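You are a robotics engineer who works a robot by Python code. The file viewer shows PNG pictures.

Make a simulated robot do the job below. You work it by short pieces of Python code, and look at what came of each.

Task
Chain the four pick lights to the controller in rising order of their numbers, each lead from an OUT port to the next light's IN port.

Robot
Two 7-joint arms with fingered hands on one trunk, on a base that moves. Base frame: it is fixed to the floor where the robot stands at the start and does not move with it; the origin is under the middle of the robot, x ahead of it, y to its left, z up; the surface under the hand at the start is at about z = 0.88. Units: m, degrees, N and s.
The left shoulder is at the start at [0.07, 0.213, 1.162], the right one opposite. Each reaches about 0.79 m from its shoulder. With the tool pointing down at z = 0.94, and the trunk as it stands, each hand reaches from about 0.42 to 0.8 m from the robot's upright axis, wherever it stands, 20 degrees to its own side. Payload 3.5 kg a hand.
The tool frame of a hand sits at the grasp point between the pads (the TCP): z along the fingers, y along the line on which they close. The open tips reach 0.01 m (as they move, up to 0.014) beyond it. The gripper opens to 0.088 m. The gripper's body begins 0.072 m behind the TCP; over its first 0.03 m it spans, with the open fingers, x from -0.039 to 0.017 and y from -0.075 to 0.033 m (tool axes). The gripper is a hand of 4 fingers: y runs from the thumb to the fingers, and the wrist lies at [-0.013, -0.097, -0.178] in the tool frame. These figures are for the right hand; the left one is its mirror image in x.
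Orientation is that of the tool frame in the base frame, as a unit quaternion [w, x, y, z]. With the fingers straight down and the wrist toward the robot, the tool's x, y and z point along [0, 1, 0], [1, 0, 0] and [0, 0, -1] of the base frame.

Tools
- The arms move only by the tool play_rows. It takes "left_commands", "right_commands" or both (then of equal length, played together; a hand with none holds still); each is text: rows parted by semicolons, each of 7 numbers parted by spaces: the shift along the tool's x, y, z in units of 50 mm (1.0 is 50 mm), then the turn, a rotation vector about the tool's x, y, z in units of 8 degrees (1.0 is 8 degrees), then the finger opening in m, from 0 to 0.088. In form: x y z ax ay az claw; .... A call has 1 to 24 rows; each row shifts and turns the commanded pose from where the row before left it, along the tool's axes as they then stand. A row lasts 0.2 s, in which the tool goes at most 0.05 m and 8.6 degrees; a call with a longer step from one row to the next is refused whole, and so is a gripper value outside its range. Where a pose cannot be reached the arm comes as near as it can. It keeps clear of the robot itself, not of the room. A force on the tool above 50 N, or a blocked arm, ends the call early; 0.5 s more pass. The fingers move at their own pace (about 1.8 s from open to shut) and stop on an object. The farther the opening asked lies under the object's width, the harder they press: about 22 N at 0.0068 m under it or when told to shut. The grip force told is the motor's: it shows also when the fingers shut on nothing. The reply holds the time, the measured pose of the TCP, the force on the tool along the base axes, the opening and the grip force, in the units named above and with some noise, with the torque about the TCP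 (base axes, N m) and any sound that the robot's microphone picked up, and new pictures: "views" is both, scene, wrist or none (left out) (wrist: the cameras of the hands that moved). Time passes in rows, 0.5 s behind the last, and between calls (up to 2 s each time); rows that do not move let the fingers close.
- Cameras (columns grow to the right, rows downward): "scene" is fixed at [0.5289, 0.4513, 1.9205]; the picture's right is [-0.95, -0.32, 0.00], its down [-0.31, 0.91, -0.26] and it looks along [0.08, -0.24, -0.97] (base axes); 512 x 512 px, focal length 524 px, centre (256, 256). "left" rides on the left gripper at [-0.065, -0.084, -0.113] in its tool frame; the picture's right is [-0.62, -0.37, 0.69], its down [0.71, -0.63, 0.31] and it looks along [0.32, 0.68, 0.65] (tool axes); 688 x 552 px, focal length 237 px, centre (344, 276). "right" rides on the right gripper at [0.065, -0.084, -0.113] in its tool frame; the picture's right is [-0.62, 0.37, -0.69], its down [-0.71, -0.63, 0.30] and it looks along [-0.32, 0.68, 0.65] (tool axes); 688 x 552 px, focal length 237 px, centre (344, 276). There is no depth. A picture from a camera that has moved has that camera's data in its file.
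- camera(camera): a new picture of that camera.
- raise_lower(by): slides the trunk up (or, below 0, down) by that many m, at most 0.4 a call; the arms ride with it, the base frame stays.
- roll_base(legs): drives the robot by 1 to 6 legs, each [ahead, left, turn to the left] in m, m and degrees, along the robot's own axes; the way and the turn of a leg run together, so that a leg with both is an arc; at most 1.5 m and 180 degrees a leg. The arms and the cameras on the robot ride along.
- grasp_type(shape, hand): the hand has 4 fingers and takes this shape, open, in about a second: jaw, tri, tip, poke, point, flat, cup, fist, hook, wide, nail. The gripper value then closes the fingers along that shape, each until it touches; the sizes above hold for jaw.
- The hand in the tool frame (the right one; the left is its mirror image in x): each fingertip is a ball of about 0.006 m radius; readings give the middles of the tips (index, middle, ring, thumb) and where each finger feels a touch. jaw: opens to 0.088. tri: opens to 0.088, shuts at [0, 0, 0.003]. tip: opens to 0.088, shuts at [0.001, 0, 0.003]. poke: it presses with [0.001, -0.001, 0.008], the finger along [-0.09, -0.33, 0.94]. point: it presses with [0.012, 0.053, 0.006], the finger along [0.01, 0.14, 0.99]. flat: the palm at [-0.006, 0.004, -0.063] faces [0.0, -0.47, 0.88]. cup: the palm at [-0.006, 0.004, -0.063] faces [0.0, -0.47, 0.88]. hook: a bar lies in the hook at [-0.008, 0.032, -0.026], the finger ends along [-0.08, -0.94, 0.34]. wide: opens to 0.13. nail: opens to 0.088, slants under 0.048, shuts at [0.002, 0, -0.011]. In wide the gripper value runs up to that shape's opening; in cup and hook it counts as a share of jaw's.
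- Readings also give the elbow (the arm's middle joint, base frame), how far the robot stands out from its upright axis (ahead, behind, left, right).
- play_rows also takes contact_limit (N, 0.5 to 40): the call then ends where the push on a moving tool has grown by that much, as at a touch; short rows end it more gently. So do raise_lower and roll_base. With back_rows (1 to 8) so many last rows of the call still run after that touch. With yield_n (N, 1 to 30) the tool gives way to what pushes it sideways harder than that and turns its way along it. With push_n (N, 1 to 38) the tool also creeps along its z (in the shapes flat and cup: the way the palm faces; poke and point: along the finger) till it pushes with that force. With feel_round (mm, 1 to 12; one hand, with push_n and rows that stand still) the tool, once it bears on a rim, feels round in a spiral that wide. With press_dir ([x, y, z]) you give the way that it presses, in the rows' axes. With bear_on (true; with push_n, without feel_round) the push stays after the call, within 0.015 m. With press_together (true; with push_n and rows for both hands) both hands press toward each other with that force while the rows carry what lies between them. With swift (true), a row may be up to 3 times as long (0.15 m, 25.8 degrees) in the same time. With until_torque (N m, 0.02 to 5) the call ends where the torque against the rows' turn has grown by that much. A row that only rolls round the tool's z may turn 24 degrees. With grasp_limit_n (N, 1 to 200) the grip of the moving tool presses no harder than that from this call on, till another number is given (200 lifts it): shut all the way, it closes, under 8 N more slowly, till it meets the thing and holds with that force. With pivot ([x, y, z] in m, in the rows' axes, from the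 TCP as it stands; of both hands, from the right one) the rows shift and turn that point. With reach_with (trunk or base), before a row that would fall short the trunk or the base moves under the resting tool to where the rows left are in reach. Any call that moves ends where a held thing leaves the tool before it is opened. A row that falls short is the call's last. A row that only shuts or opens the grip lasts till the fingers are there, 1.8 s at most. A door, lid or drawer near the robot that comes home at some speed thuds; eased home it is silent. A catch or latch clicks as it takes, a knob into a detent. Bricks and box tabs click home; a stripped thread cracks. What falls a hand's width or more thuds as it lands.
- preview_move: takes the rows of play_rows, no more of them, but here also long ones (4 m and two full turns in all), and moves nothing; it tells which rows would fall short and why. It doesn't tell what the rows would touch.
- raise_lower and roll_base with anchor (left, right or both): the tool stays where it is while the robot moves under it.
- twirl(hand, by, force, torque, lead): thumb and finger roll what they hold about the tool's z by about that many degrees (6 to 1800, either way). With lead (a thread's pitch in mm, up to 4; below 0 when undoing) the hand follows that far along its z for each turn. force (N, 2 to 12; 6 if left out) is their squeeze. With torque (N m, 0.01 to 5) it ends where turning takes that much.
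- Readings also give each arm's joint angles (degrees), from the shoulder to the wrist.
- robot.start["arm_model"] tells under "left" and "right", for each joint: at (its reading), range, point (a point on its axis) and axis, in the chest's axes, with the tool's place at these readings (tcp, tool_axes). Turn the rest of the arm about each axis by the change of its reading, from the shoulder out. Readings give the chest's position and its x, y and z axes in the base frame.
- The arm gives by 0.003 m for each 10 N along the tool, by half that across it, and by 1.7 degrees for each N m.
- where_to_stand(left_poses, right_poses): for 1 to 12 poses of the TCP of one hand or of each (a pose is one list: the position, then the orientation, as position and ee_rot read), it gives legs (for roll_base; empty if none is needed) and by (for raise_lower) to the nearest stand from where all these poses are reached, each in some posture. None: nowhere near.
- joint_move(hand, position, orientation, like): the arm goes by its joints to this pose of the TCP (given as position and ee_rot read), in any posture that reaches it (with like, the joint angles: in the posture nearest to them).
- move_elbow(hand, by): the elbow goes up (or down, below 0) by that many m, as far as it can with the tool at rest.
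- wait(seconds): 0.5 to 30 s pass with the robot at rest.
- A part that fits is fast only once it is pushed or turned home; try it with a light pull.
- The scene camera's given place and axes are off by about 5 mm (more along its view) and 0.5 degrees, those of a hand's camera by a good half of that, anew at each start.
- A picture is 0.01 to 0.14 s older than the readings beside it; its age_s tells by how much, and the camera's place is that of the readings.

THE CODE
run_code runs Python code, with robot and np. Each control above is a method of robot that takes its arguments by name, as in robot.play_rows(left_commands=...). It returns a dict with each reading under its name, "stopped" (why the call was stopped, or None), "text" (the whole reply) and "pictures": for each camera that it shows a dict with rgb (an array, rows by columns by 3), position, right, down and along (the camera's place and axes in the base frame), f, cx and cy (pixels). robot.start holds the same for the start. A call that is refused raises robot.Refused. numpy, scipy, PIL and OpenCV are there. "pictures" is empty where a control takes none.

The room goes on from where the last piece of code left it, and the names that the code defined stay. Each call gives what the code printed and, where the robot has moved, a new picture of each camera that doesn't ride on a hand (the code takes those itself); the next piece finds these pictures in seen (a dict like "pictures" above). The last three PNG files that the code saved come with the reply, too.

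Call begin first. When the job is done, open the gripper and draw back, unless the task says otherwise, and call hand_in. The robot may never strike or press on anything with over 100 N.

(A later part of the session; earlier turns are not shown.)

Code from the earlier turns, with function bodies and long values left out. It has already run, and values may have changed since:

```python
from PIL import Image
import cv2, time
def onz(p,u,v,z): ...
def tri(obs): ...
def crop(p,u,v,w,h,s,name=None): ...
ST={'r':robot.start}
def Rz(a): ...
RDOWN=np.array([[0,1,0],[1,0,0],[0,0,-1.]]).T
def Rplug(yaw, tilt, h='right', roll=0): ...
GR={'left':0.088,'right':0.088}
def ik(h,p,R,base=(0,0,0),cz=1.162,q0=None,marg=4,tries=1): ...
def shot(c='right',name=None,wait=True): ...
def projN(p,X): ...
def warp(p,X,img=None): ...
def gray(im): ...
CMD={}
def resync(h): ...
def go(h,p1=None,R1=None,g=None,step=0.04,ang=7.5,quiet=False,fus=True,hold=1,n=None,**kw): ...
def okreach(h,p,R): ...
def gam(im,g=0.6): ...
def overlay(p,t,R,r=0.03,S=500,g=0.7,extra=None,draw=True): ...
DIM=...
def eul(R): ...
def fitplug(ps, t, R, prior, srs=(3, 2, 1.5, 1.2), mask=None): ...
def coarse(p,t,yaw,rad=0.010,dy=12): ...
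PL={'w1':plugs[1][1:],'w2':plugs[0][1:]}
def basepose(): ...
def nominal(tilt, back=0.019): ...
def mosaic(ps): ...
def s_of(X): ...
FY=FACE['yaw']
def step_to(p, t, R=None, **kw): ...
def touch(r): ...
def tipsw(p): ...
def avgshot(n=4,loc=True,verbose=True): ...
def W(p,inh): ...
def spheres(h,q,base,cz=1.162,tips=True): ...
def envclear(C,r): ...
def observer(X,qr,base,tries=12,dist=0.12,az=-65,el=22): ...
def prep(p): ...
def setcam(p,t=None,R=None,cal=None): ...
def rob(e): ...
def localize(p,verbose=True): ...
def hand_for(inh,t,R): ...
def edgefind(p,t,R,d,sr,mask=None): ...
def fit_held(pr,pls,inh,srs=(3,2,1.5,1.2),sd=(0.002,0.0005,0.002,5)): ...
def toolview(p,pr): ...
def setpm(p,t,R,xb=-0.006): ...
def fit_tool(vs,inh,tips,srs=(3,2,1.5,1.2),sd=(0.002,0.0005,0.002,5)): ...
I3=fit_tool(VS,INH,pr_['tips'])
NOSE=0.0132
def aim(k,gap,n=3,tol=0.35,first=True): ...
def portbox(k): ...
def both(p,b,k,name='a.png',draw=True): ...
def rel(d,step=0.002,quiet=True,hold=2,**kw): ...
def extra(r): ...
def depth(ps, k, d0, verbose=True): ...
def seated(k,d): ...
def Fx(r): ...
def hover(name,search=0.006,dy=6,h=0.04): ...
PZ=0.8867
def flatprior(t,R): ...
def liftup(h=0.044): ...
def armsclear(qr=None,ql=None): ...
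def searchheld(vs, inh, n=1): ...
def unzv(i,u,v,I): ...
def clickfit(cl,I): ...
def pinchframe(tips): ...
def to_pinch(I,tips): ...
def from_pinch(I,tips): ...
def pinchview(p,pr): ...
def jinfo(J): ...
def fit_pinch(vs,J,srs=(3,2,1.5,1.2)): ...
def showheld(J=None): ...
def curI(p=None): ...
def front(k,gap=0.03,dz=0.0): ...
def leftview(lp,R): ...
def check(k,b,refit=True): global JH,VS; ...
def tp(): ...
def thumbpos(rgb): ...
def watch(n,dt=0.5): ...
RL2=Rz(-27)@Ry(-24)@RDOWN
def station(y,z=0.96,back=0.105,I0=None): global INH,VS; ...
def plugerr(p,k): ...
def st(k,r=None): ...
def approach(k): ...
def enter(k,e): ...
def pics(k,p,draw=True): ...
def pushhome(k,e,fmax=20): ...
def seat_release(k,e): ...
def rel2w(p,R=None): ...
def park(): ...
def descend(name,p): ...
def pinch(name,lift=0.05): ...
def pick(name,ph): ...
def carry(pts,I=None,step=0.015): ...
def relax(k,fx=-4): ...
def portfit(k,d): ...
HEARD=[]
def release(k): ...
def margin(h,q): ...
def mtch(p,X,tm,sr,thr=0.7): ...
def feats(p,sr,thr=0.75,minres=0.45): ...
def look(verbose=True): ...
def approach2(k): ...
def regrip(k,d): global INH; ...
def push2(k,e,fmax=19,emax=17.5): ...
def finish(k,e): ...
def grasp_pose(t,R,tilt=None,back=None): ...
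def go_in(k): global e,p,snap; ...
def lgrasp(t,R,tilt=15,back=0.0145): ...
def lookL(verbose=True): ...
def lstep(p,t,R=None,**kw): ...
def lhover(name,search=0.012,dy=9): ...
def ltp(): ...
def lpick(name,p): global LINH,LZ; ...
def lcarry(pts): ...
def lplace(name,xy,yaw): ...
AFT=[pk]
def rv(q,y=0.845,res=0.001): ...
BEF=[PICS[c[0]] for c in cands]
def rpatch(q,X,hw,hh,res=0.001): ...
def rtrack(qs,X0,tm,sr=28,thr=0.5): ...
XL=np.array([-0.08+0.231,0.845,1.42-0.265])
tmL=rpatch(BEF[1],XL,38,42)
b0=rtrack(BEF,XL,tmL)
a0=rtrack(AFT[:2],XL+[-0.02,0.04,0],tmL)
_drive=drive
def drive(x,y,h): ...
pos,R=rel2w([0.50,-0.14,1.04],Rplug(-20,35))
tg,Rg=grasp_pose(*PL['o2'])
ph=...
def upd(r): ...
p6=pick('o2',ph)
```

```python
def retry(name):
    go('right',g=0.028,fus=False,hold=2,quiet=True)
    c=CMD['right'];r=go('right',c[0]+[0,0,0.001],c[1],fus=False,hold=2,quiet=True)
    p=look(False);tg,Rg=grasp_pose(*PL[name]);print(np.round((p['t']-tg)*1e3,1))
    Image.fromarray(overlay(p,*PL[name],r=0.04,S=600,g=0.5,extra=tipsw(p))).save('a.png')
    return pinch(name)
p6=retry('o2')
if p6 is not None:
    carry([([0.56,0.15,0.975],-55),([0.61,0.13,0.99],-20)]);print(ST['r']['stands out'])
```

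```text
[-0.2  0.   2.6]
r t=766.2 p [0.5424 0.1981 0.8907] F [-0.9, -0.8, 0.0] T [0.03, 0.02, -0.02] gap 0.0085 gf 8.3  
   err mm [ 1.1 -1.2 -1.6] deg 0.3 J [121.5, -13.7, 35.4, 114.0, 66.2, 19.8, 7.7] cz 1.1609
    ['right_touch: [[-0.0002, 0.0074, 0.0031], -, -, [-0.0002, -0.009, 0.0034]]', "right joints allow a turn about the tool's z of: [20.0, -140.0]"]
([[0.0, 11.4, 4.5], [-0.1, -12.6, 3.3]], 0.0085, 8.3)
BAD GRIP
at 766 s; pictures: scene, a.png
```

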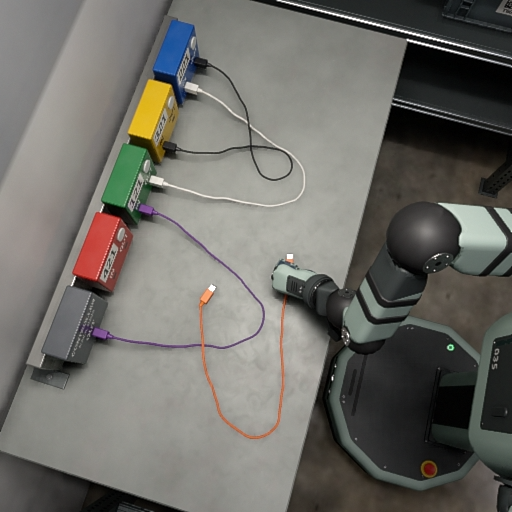

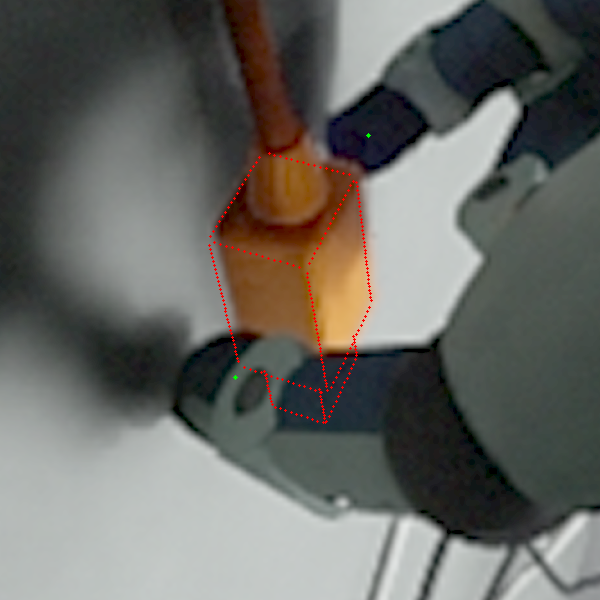

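```python
def pinch(name,lift=0.05):
    r=go('right',g=0.022,fus=False,hold=2,quiet=True,grasp_limit_n=8)
    r=go('right',g=0.0,fus=False,hold=4,grasp_limit_n=8);print(tp());T_=np.array(r['right_fingertips'])
    if not(0.020<T_[0,1]-T_[3,1]<0.027) or r['right_grasp_force']<6: print('BAD GRIP');return
    return lifted(lift)
def lifted(lift=0.05):
    liftup(lift);watch(4,0.7)
    p6=avgshot(3,verbose=False)
    Image.fromarray(np.hstack([overlay(toolview(p6,p6),*I3,r=0.028,S=552,g=0.55),gam(p6['rgb'],0.7)])).save('b.png')
    return p6
p6=lifted()
carry([([0.56,0.15,0.975],-55),([0.61,0.13,0.99],-20)]);print(ST['r']['stands out'])
```

```text
r t=769.0 p [0.5412 0.1992 0.9419] F [-0.1, -0.2, -0.1] T [-0.03, -0.04, 0.01] gap 0.0087 gf 8.1  
   err mm [-0.1 -0.1 -0.4] deg 0.3 J [129.9, -9.8, 39.9, 117.8, 66.8, 15.1, 4.0] cz 1.163
    ['right_touch: [[0.0014, 0.0068, 0.0045], -, -, [0.0012, -0.0084, 0.0036]]', "right joints allow a turn about the tool's z of: [20.0, -140.0]"]
[(-1.75, 0.5), (-1.75, 0.5), (-1.75, 0.5), (-1.75, 0.5)] ([[-0.2, 9.7, 4.0], [1.1, -12.7, 2.6]], 0.0087, 7.8)
[0.5506 0.1642 0.9767] [-0.4, -0.8, -1.3] ([[-0.2, 9.7, 4.0], [-0.5, -13.5, 2.7]], 0.0087, 8.3) []
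[0.591  0.1329 0.992 ] [-0.1, -0.7, -0.4] ([[-0.2, 9.7, 4.0], [-0.5, -13.5, 2.7]], 0.0087, 8.2) []
[0.544, 0.265, 0.405, 0.511]
at 776 s; pictures: scene, b.png
```

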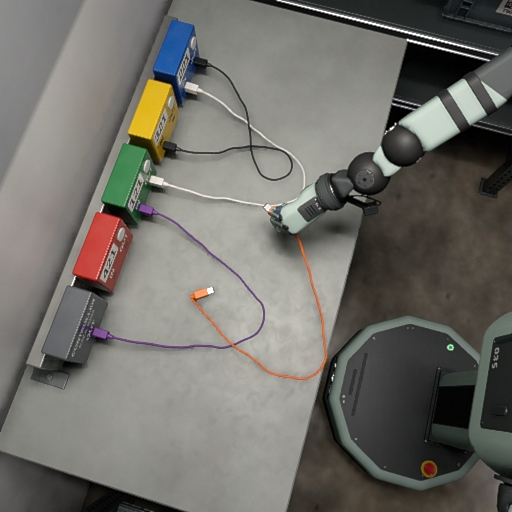

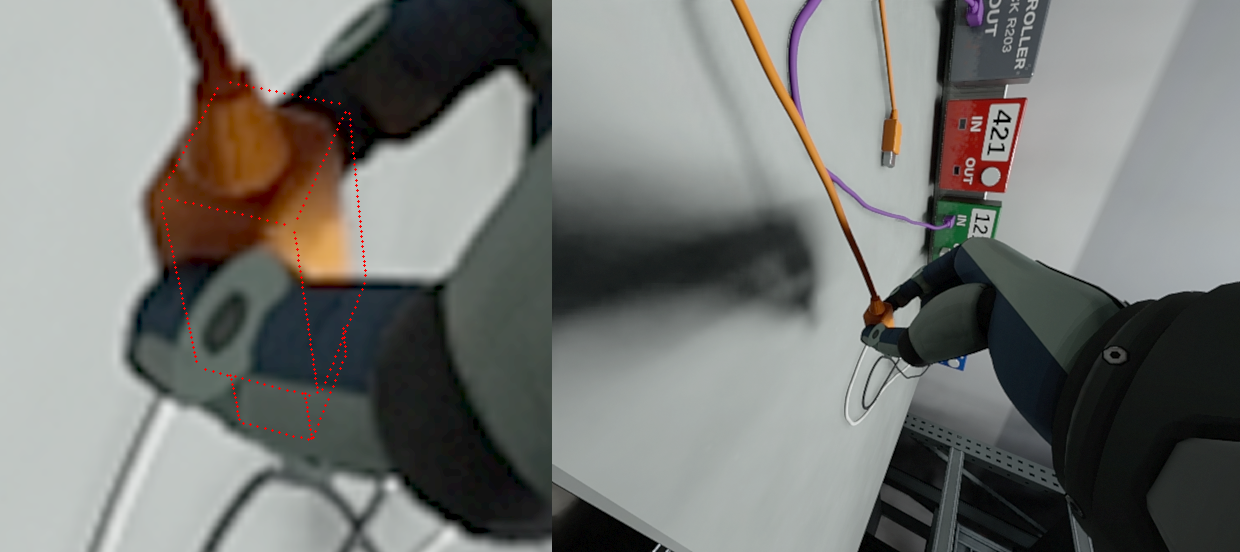

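```python
import inspect
s=shot('scene');crop(s,100,150,400,300,3,'a.png')
```

```text
at 776 s; pictures: a.png
```

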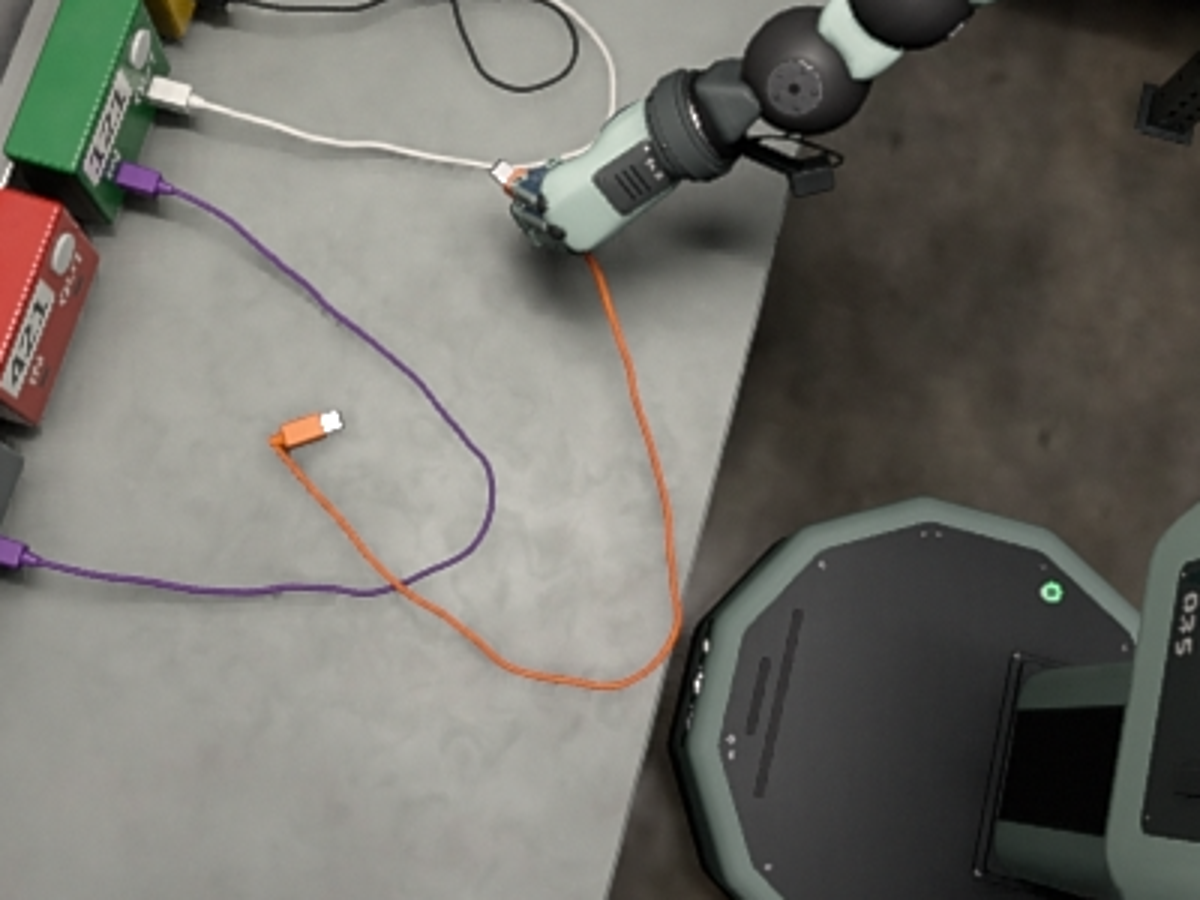

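```python
print(carry([((0.655,0.13,0.99),-12)]))
r=upd(robot.move_elbow(hand='right',by=0.08));print(r['stopped'],r['right_elbow'],r['stands out'],r['right_joint angles'],tp());resync('right')
for b in [(0.06,0.15,0),(0.195,0.04,0)]:
    print(b,ik('right',*hand_for(I3,np.array([0.66,0.12,0.99]) if b[0]<0.1 else np.array([0.76,-0.02,0.965]),Rz(FY)),b))
```

```text
[0.6362 0.1322 0.9906] [-1.2, 0.0, -0.7] ([[-0.2, 9.7, 4.0], [-0.5, -13.5, 2.7]], 0.0087, 8.3) []
True
None [0.3415, 0.0153, 1.3569] [0.588, 0.265, 0.407, 0.385] [140.7, 19.0, -8.0, 108.9, -34.4, 3.3, -100.1] ([[-0.2, 9.7, 4.0], [1.5, -13.2, 2.7]], 0.0087, 7.9)
(0.06, 0.15, 0) (np.float64(0.0), array([132.,   3.,   8.,  97., -33.,   0., -94.]))
(0.195, 0.04, 0) (np.float64(0.0), array([ 133.,    7.,    5.,  107.,  -36.,    5., -102.]))
at 778 s; pictures: scene
```

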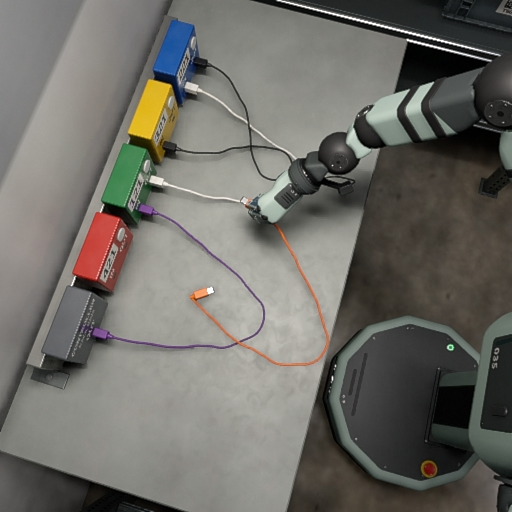

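```python
b=basepose();d=Rz(b[2]).T@[0.095-b[0],0.17-b[1],0]
r=upd(robot.roll_base(legs=[[float(d[0]),float(d[1]),0],[0,0,-b[2]]],anchor='right',contact_limit=10));print(r['stopped'],basepose(),r['stands out'],r['right_elbow'],r['right_position'],r['right_joint angles'],tp(),extra(r))
resync('left');resync('right')
p=look(False);Image.fromarray(np.hstack([overlay(toolview(p,p),*I3,r=0.028,S=552,g=0.55),gam(p['rgb'],0.7)])).save('b.png')
```

```text
None [0.0947, 0.1692, -0.0] [0.557, 0.265, 0.407, 0.267] [0.3705, -0.0305, 1.3759] [0.6372, 0.1332, 0.9919] [141.6, -1.6, 11.7, 114.7, -21.9, 18.6, -81.6] ([[-0.2, 9.7, 4.0], [0.1, -12.5, 3.1]], 0.0087, 7.6) []
at 783 s; pictures: scene, b.png
```

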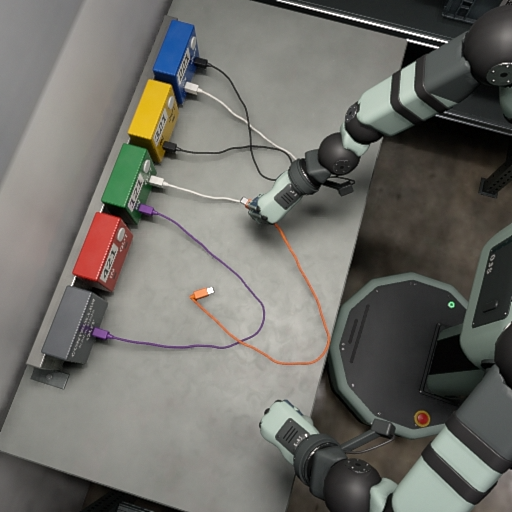

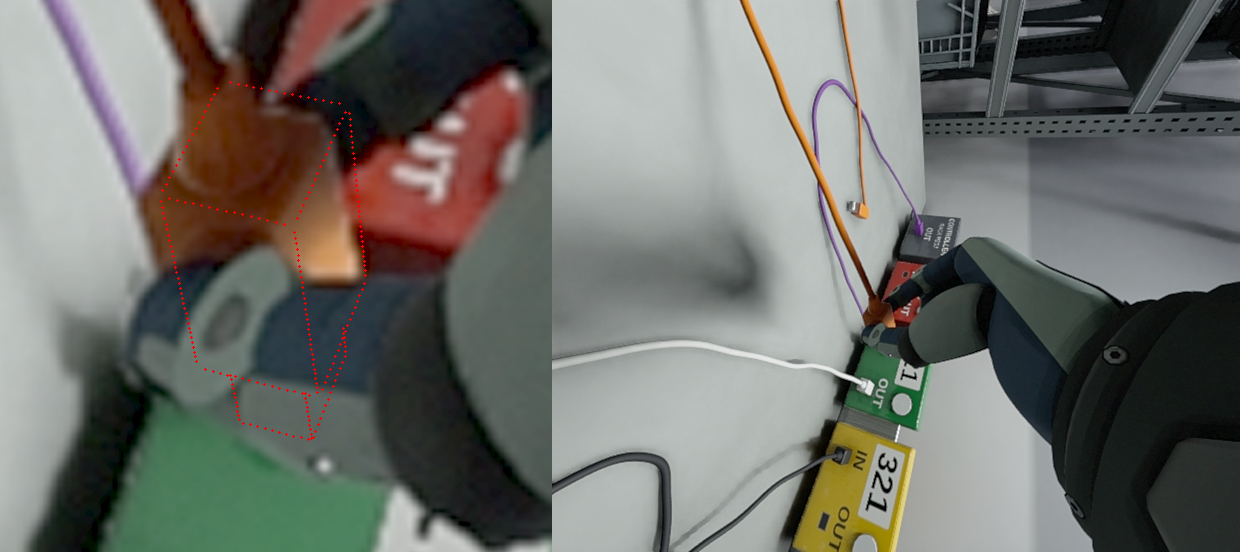

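```python
drive(0.195,0.04,0)
print(ST['r']['right_position'],tp(),ST['r']['right_ft_force'])
print(carry([((0.755,-0.01,0.985),FY)]))
p=look(False);Image.fromarray(np.hstack([overlay(toolview(p,p),*I3,r=0.028,S=552,g=0.55),gam(p['rgb'],0.7)])).save('b.png')
print(ST['r']['left_position'],ST['r']['left_joint angles'],ST['r']['right_joint angles'],ST['r']['stands out'])
```

```text
None [0.1977, 0.0398, -0.3] [0.557, 0.265, 0.406, 0.267] [0.4686, -0.1611, 1.3737] []
[0.7345, 0.0019, 0.9924] ([[-0.2, 9.7, 4.0], [0.1, -12.5, 3.1]], 0.0087, 8.4) [-0.2, -1.1, 0.2]
[ 0.7365 -0.0144  0.9871] [-0.2, -0.8, 0.4] ([[-0.2, 9.7, 4.0], [0.1, -12.5, 3.1]], 0.0087, 7.9) []
True
[0.5683, 0.3431, 1.1005] [160.6, -13.9, -63.5, 133.5, -66.2, -18.8, -39.0] [137.1, 5.3, 6.0, 109.4, -35.1, 4.8, -99.6] [0.556, 0.265, 0.406, 0.289]
at 788 s; pictures: scene, b.png
```

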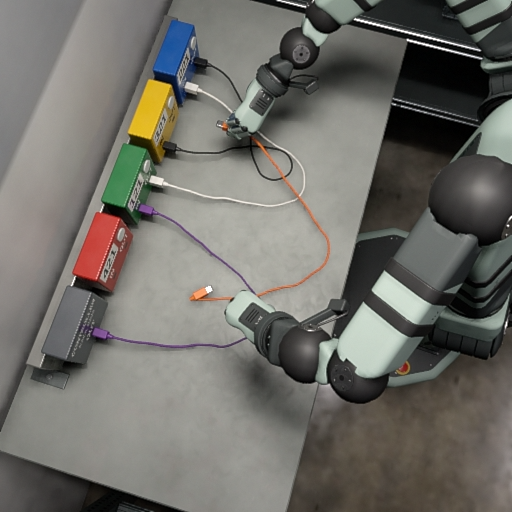

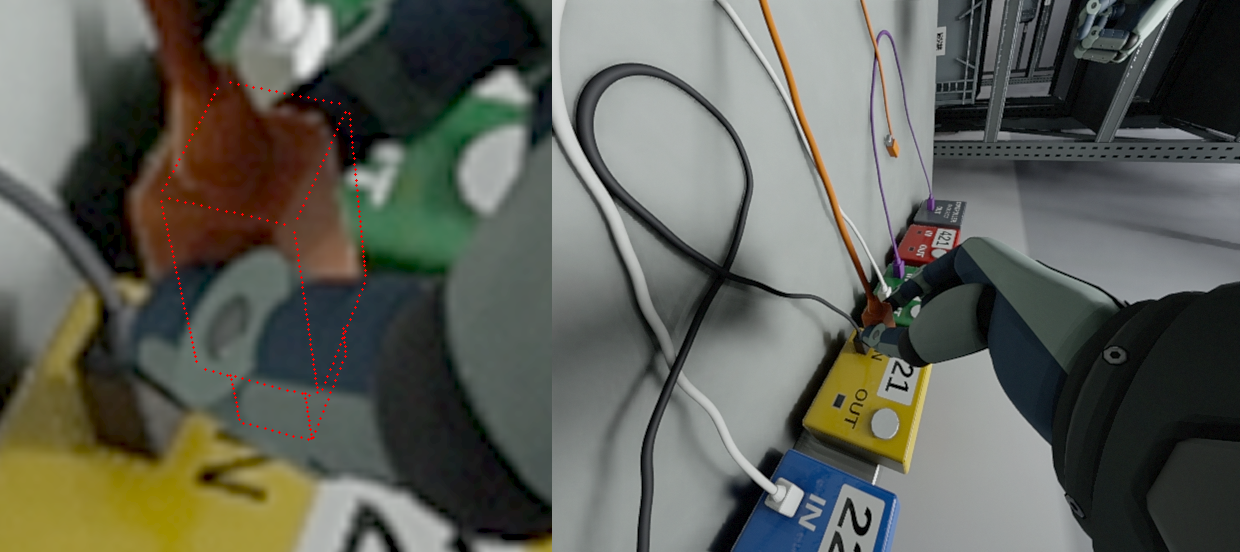

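```python
lp=np.array([0.75,0.17,1.03])
if okreach('left',lp,RL2):
    e,ql=ik('left',lp,RL2,basepose());print(e,ql,armsclear(ql=ql))
    r=go('left',lp,RL2,step=0.025,ang=6)
    print(r['stands out'],r['left_elbow'])
    station(-0.02,z=0.965,I0=I3)
```

```text
0.0 [140. -19. -28. 118. -57.  32. -23.] 0.127
l t=791.5 p [0.7485 0.1686 1.0304] F [0.9, -0.2, -0.1] T [-0.01, 0.03, -0.02] gap 0.0805 gf 0.1  
   err mm [-1.5 -1.4  0.4] deg 0.3 J [144.9, -8.8, -16.8, 119.0, -45.6, 28.0, -27.4] cz 1.1631
    ['right_touch: [[0.0013, 0.0067, 0.0031], -, -, [0.0016, -0.0089, 0.0034]]', "left joints allow a turn about the tool's z of: [180.0, -20.0]"]
[0.575, 0.265, 0.295, 0.288] [0.4524, 0.2151, 1.3872]
  arms clear 0.08 env [0.0255 0.089  0.133  0.5031 0.592 ]
  loc l n 61 d [ 0.59 -1.41  0.46  0.58  0.1  -0.08] med px 0.05 sd [0.04 0.06 0.08]
[((-1.75, 1.0), 24, 62), ((-2.5, 0.75), 18, 62), ((-2.25, 0.25), 14, 60)] (-2.25, 0.25) ([[-0.4, 9.6, 3.2], [0.7, -12.3, 2.7]], 0.0088, 8.4)
  search [-0.1 -1.8 -1.4 -0.6 -2.1 -0.6]
  held: pinch in plug [-17.1  -0.3   1.3] tip vs nominal [-2.06 -2.49 -0.49] ypr vs nominal [-2.6 -1.7 -3.1] (231, 0.29)
at 803 s; pictures: scene, a.png
```

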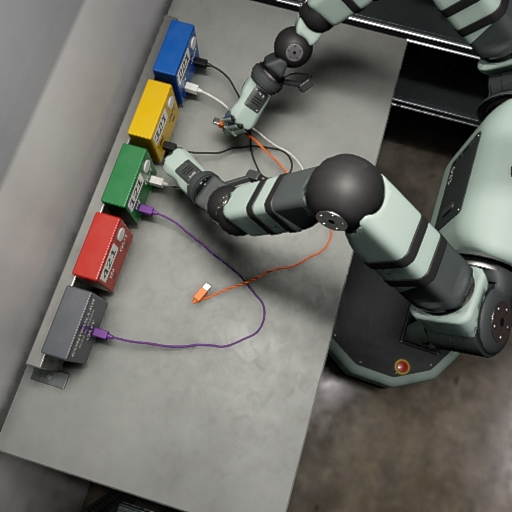

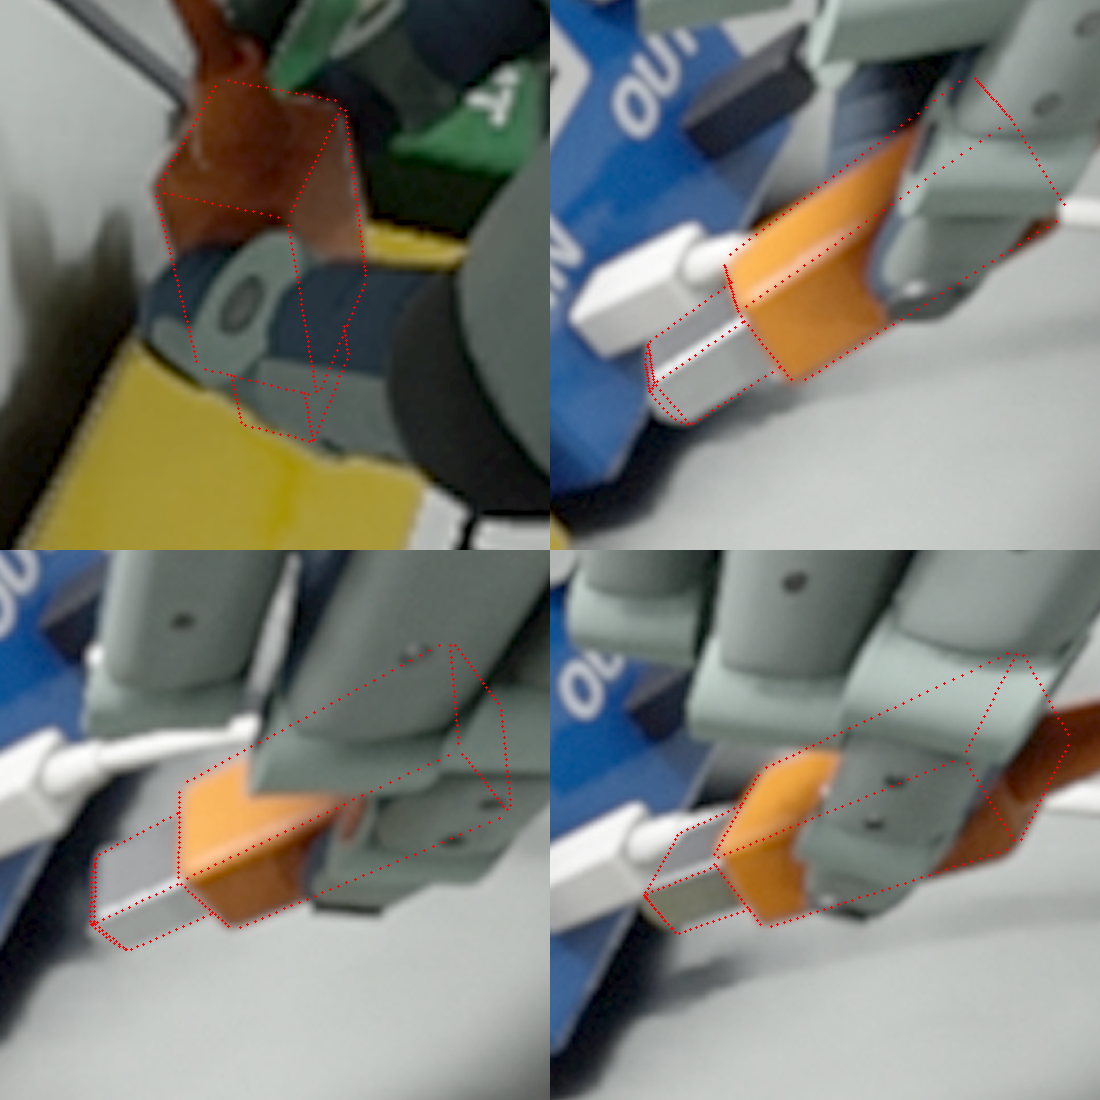

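```python
go_in('321O')
print(ST['r']['right_position'],ST['r']['right_ft_force'],tp())
```

```text
tip [-21.82   1.12   0.65] [ 0.1 -0.2 -0. ] n 7 F [-0.  -0.2 -0.7] thumb (-1.75, 1.0) gf 7.7 []
  tip [-6.26  0.94  0.08] [0.1 0.4 0.4] n 7 F [ 0.5  0.5 -0.4] thumb (-1.75, 1.0) gf 7.7 []
  tip [-4.3  -0.03  0.46] [0.1 0.3 0.4] n 7 F [0.5 0.2 0. ] thumb (-1.75, 1.0) gf 7.3 []
  tip [ 2.25  0.12 -0.68] [0.  0.4 0.3] n 7 F [-1.5 -0.5  0. ] thumb (-2.0, 0.75) gf 7.9 []
  tip [ 3.88  0.4  -0.06] [0.1 0.5 0.3] n 7 F [-4.5 -0.5  0.3] thumb (-2.75, 0.25) gf 7.9 []
  tip [ 7.2   0.12 -0.59] [0.1 0.5 0.3] n 7 F [-5.4  0.9  0.2] thumb (-1.0, -2.75) gf 22.0 []
  tip [ 9.37  0.16 -0.28] [0.1 0.8 0.3] n 8 F [-10.9  -1.2  -0.3] thumb (-1.25, -2.75) gf 22.3 []
  tip [11.22  0.08 -0.42] [0.3 0.8 0.3] n 8 F [-13.3  -0.8   1.4] thumb (-1.25, -2.75) gf 21.7 []
   >> heard: snap 818.5
  tip [15.38 -0.51 -0.32] [0.  0.7 0.2] n 9 F [-13.2  -0.3   1.1] thumb (-1.25, -1.75) gf 22.1 ['heard: snap']
snap True
  RESYNC None
  tip [15.87 -0.42  0.1 ] [0.1 1.  0.1] n 9 F [-17.8   0.3   0.9] thumb (-1.5, -2.0) gf 22.4 []
  RESYNC None
  tip [14.04 -0.46  0.48] [-0.2  0.4  0.1] n 9 F [-2.   0.7 -3.3] thumb (-1.0, -0.5) gf 22.3 []
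seated: front rel face [-0.21  0.17  0.47] [ 0.2 -2.  -0.2] (214, 0.19)
[0.8428, -0.0272, 0.9684] [-1.0, 0.1, 0.6] ([[-0.3, 22.6, 2.7], [-0.3, -24.2, 2.9]], 0.036, 0.0)
at 828 s; pictures: scene, b.png, a.png
```

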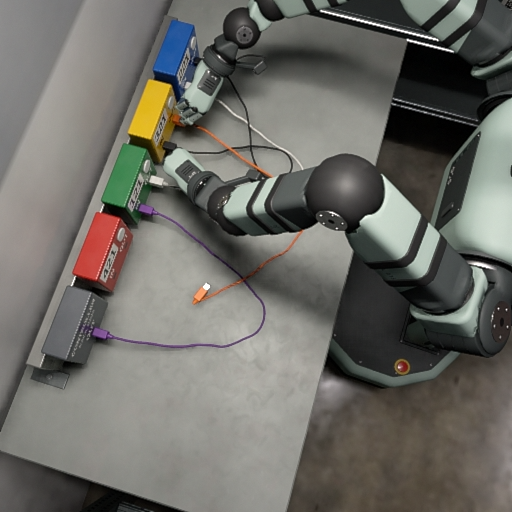

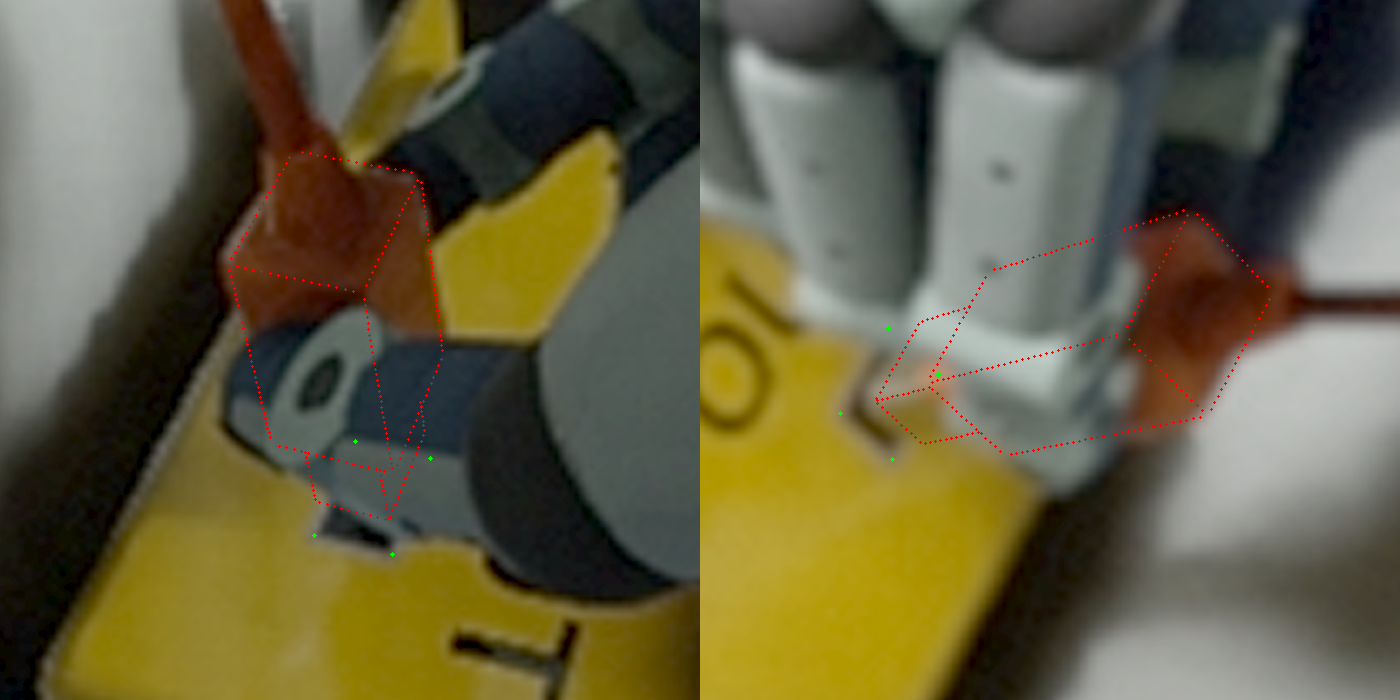

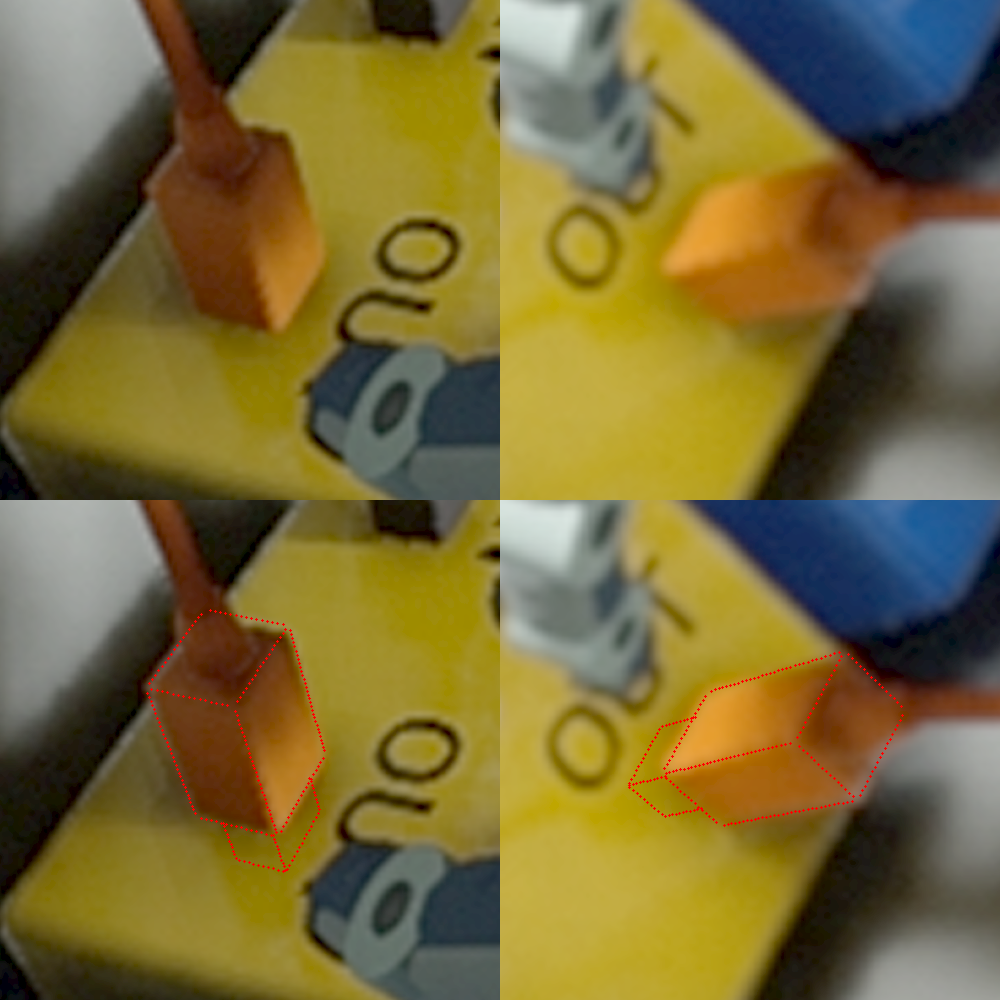

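```python
park()
c=CMD['right'];go('right',c[0]+[-0.05,0,0.04],step=0.02,quiet=True)
c=CMD['right'];go('right',c[0]+[-0.10,0,0.03],step=0.03,quiet=True)
print(ST['r']['stands out'],ST['r']['left_joint angles'],ST['r']['right_joint angles'],ST['r']['left_position'])
ss=[shot('scene') for i in range(3)];s=dict(ss[0]);s['rgb']=np.mean([q['rgb'] for q in ss],0).astype(np.uint8)
crop(s,170,260,64,64,14,'a.png')
```

```text
[0.512, 0.265, 0.424, 0.293] [163.3, -5.4, -54.3, 130.9, -58.2, -12.7, -40.5] [150.3, 6.1, 2.5, 119.5, -37.5, -0.2, -98.5] [0.5979, 0.3477, 1.0924]
at 835 s; pictures: scene, a.png
```

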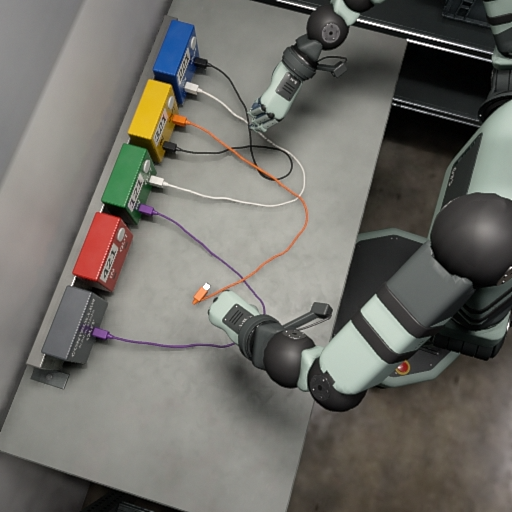

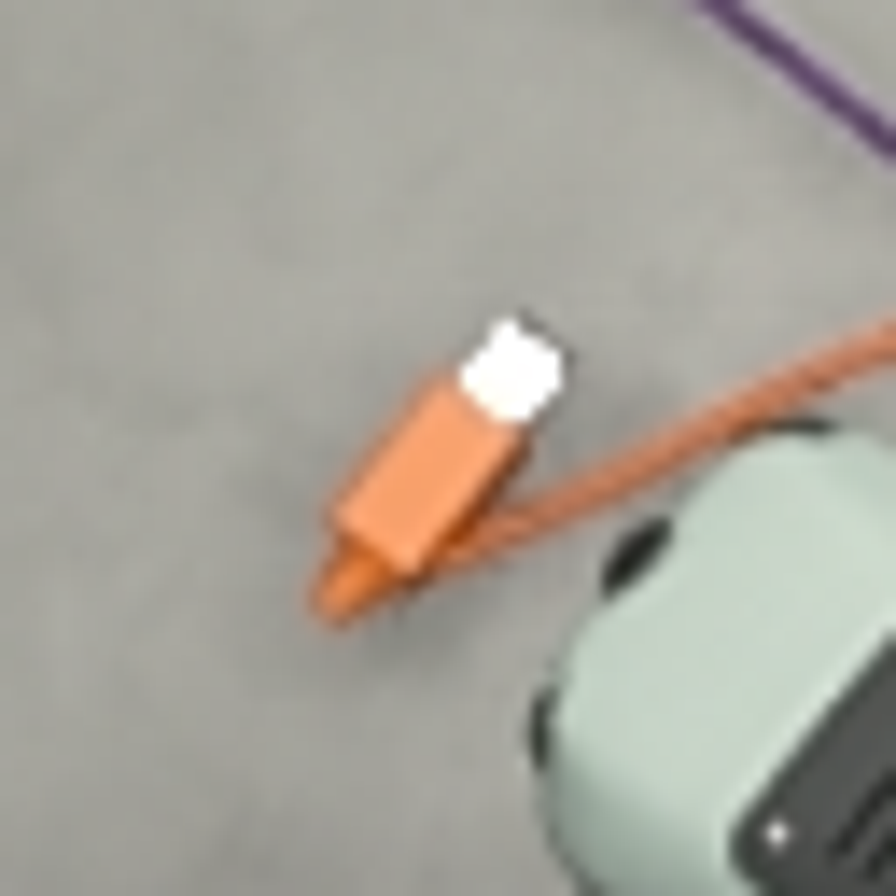

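```python
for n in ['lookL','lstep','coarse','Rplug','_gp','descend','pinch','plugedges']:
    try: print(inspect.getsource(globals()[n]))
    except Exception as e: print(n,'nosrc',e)
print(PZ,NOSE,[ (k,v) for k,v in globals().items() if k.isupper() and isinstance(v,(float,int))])
for uv in [(335,600),(372,545),(488,402),(535,340)]:
    print(onz(s,170+uv[0]/14-0.5,260+uv[1]/14-0.5,0.892)+[-0.004,0.003,0])
print(RL2, eul(RL2))
```

```text
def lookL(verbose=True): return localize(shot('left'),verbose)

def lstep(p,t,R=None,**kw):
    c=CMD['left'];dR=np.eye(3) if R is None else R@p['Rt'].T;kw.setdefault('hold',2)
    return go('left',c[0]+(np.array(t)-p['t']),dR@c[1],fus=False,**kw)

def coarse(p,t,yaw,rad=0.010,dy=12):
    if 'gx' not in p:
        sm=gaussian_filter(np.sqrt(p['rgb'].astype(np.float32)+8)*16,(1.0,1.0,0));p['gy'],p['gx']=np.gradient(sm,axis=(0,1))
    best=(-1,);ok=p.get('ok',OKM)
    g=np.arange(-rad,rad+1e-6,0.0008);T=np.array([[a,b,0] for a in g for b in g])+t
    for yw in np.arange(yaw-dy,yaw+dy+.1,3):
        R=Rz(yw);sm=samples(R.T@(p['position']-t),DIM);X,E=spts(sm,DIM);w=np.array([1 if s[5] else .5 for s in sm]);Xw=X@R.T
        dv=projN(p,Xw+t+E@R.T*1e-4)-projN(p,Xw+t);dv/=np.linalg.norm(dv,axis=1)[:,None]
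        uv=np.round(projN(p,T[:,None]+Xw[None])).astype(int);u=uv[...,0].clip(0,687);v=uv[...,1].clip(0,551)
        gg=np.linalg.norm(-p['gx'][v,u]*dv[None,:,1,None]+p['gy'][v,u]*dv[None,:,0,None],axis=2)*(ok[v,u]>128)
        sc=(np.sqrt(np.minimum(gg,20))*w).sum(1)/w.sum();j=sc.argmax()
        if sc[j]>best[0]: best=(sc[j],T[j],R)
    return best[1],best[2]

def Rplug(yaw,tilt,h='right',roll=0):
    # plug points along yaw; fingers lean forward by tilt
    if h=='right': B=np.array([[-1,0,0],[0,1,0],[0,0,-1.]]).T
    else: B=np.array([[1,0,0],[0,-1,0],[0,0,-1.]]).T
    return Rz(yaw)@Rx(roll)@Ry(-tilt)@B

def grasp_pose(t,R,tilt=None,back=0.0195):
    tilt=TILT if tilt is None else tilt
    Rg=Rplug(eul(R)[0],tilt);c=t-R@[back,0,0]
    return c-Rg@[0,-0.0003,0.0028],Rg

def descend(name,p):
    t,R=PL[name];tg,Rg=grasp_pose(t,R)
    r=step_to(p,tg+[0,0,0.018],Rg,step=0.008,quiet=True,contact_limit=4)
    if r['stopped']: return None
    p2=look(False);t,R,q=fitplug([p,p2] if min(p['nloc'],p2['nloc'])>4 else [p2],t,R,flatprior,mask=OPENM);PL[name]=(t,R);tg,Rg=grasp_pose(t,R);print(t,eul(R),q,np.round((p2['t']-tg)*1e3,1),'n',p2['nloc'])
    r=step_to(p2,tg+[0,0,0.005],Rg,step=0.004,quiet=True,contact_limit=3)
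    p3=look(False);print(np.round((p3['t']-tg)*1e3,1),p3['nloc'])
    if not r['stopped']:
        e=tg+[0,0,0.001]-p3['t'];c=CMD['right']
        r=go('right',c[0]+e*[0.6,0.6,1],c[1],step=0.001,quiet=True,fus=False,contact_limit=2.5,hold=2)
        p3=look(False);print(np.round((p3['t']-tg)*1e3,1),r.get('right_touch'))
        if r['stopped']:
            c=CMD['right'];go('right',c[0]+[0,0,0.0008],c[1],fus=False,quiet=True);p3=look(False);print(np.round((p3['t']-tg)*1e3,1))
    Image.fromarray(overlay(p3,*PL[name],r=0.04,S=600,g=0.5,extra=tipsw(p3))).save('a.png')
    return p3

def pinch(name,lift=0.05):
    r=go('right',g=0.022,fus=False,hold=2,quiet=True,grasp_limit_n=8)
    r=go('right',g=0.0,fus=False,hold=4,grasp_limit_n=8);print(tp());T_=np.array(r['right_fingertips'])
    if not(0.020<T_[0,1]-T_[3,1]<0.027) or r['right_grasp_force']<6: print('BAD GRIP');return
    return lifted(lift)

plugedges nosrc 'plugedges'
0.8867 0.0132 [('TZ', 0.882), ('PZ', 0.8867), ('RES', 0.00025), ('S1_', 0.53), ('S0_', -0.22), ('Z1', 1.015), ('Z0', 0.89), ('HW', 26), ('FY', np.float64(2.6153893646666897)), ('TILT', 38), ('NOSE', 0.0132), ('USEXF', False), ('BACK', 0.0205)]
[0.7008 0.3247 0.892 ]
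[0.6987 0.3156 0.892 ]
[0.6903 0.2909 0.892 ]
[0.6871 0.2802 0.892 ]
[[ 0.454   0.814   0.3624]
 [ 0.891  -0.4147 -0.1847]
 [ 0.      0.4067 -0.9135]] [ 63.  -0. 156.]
at 835 s; pictures: none, as the robot has not moved
```

```python
PL['o1']=(np.array([0.6903,0.2909,PZ]),Rz(-109))
r=upd(robot.grasp_type(shape='poke',hand='left'));print(r['left_fingertips'],r['left_finger_gap'],GR,extra(r));resync('left')
RP=Rz(-20)@RDOWN
t,R=PL['o1'];S0=t+R@[0.006,-0.0145,0]
tg=np.r_[S0[:2],0.95]
if okreach('left',tg,RP):
    r=go('left',tg+[-0.02,0,0.03],RP,step=0.025,quiet=True,hold=0);r=go('left',tg,RP,step=0.015,hold=3)
    print(r['left_fingertips'],r['stands out'])
    p=lookL();t,R=coarse(p,np.r_[PL['o1'][0][:2],PZ],-109,0.010,9);t,R,q=fitplug([p],t,R,flatprior,mask=np.full((552,688),255,np.uint8));print(t,eul(R),q)
    Image.fromarray(np.hstack([overlay(p,t,R,r=0.05,S=552),gam(p['rgb'],0.8)])).save('a.png')
```

```text
[[-0.0025, 0.0023, 0.0037], [0.0084, -0.0034, -0.0369], [0.0214, -0.0067, -0.0436], [-0.0121, 0.0027, -0.0321]] 0.0001 {'left': 0.088, 'right': 0.034} []
l t=839.4 p [0.6766 0.2886 0.9484] F [0.3, 0.7, 0.5] T [-0.02, -0.01, 0.0] gap 0.0001 gf 0.0  
   err mm [ 2.  -1.3 -1.6] deg 0.2 J [135.3, -10.0, -36.4, 120.7, -50.9, 12.5, -27.8] cz 1.1624
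    ["left joints allow a turn about the tool's z of: [170.0, -10.0]"]
[[-0.0016, 0.0014, 0.0028], [0.0082, -0.0037, -0.0388], [0.0213, -0.006, -0.0459], [-0.0048, -0.0019, -0.0347]] [0.522, 0.265, 0.362, 0.294]
  loc l n 38 d [ 0.82 -1.13 -0.95  0.5   0.4   0.79] med px 0.07 sd [0.31 0.17 0.25]
[0.6867 0.2947 0.8867] [-100.7    0.1   -0. ] (98, 0.24)
at 839 s; pictures: scene, a.png
```

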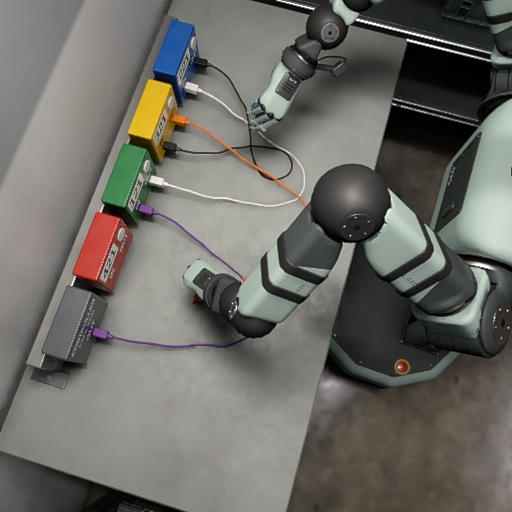

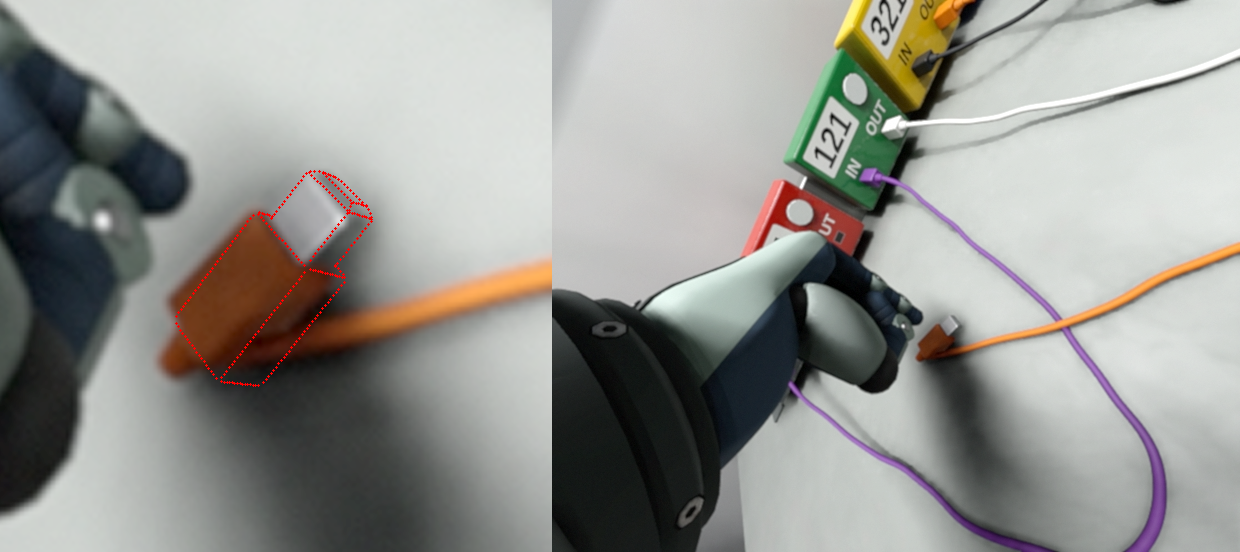

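```python
p1=p
r=go('left',np.array([0.655,0.275,0.925]),RP,step=0.01,hold=3,quiet=True,contact_limit=4)
p2=lookL()
FULL=np.full((552,688),255,np.uint8)
pr=lambda t,R:np.r_[(t[2]-PZ)/0.004,eul(R)[1:]/15]
t,R,q=fitplug([p1,p2],np.array([0.6867,0.2947,PZ]),Rz(-105),pr,srs=(5,4,3,2,1.5,1.2),mask=FULL);print(t,eul(R),q,DIM)
Image.fromarray(np.vstack([np.hstack([overlay(q_,t,R,r=0.04,S=500,g=0.6,draw=d) for q_ in (p1,p2)]) for d in (0,1)])).save('a.png')
```

```text
loc l n 40 d [ 0.96 -1.35 -0.38 -0.66  0.24  0.23] med px 0.07 sd [0.27 0.2  0.25]
[0.6912 0.2958 0.8812] [-105.1    4.    -0.3] (185, 0.21) {'L': np.float64(27.566998197698414), 'W': np.float64(15.870428650901141), 'H': np.float64(13.710294328366489), 'l1': np.float64(11.790266495771295), 'l2': np.float64(13.184819220140328), 'w': np.float64(11.526167550228012), 'h': np.float64(8.378341009462247), 'c': 1.5, 'r': 0.7}
at 842 s; pictures: scene, a.png
```

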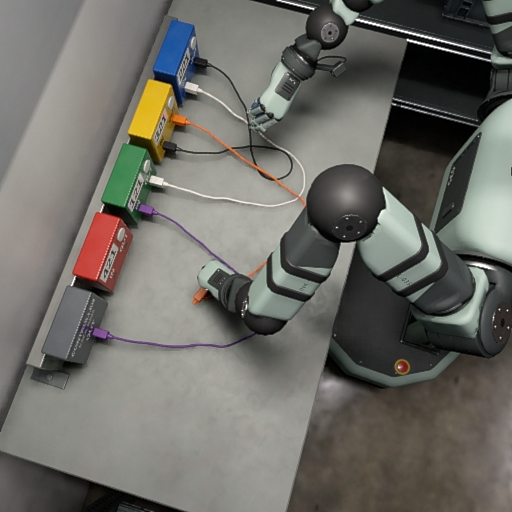

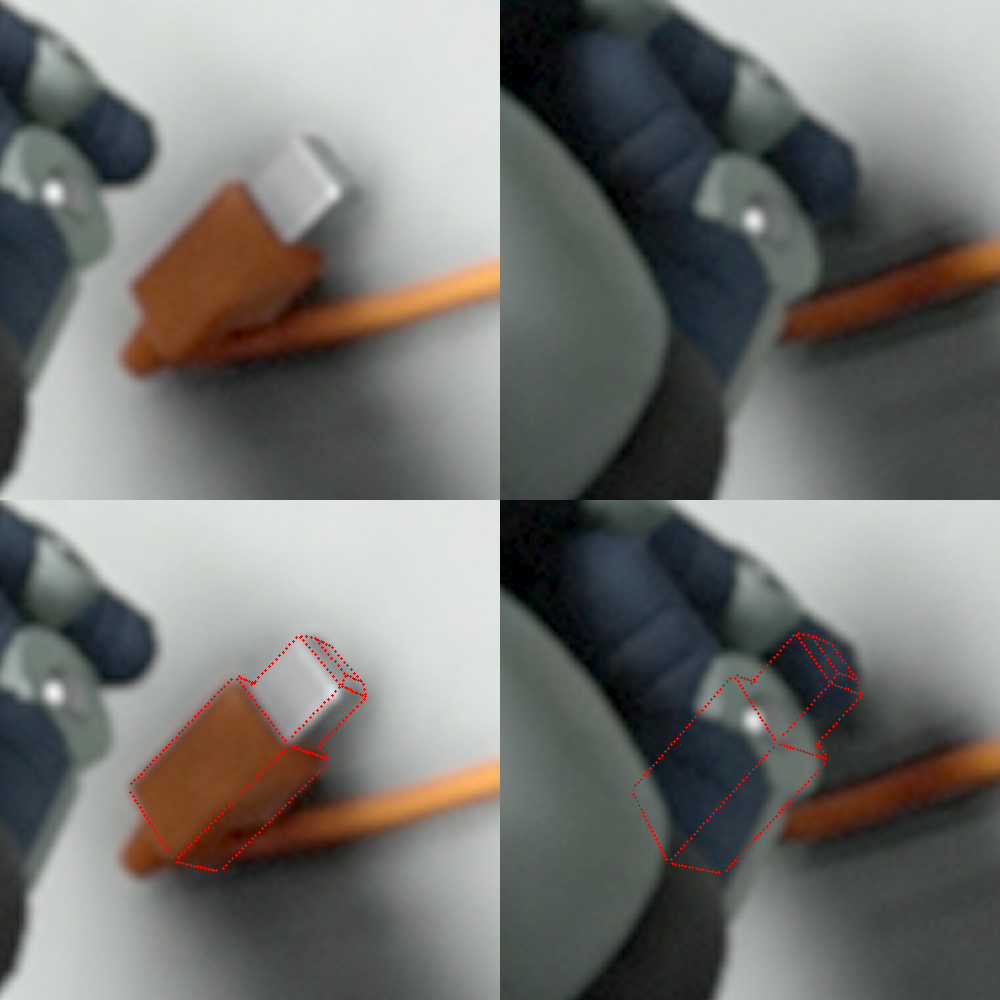

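```python
t,R,q=fitplug([p1],np.array([0.688,0.293,PZ]),Rz(-106),flatprior,srs=(3,2,1.5,1.2),mask=FULL);print(t,eul(R),q)
t=np.array([0.6878,0.2935,PZ]);R=Rz(-106)
ball=np.array(ST['r']['left_fingertips'][0])
S0=t+R@[0.008,-0.0155,0];S0[2]=0.8885
r=lstep(p2,S0-RP@ball+[0,0,0.016],RP,step=0.008,quiet=True,contact_limit=3)
p3=lookL();print(np.round((p3['t']+p3['Rt']@ball-S0)*1e3,1))
r=lstep(p3,S0-RP@ball,RP,step=0.002,quiet=True,contact_limit=2.5)
p3=lookL();print(np.round((p3['t']+p3['Rt']@ball-S0)*1e3,1),r['left_ft_force'],extra(r))
Image.fromarray(np.hstack([overlay(p3,t,R,r=0.05,S=552,g=0.6),gam(p3['rgb'],0.8)])).save('a.png')
```

```text
[0.6874 0.2945 0.8867] [-108.1   -0.     0.1] (125, 0.25)
  loc l n 41 d [ 0.88 -0.91 -0.69 -0.77  0.63 -0.48] med px 0.07 sd [0.2  0.21 0.23]
[ 0.2 -1.2 15.6]
  loc l n 44 d [ 1.15 -0.81 -0.11 -0.54  0.31 -0.47] med px 0.06 sd [0.19 0.22 0.23]
[-1.2  0.1  0.7] [-0.2, -0.3, -1.1] []
at 845 s; pictures: scene, a.png
```

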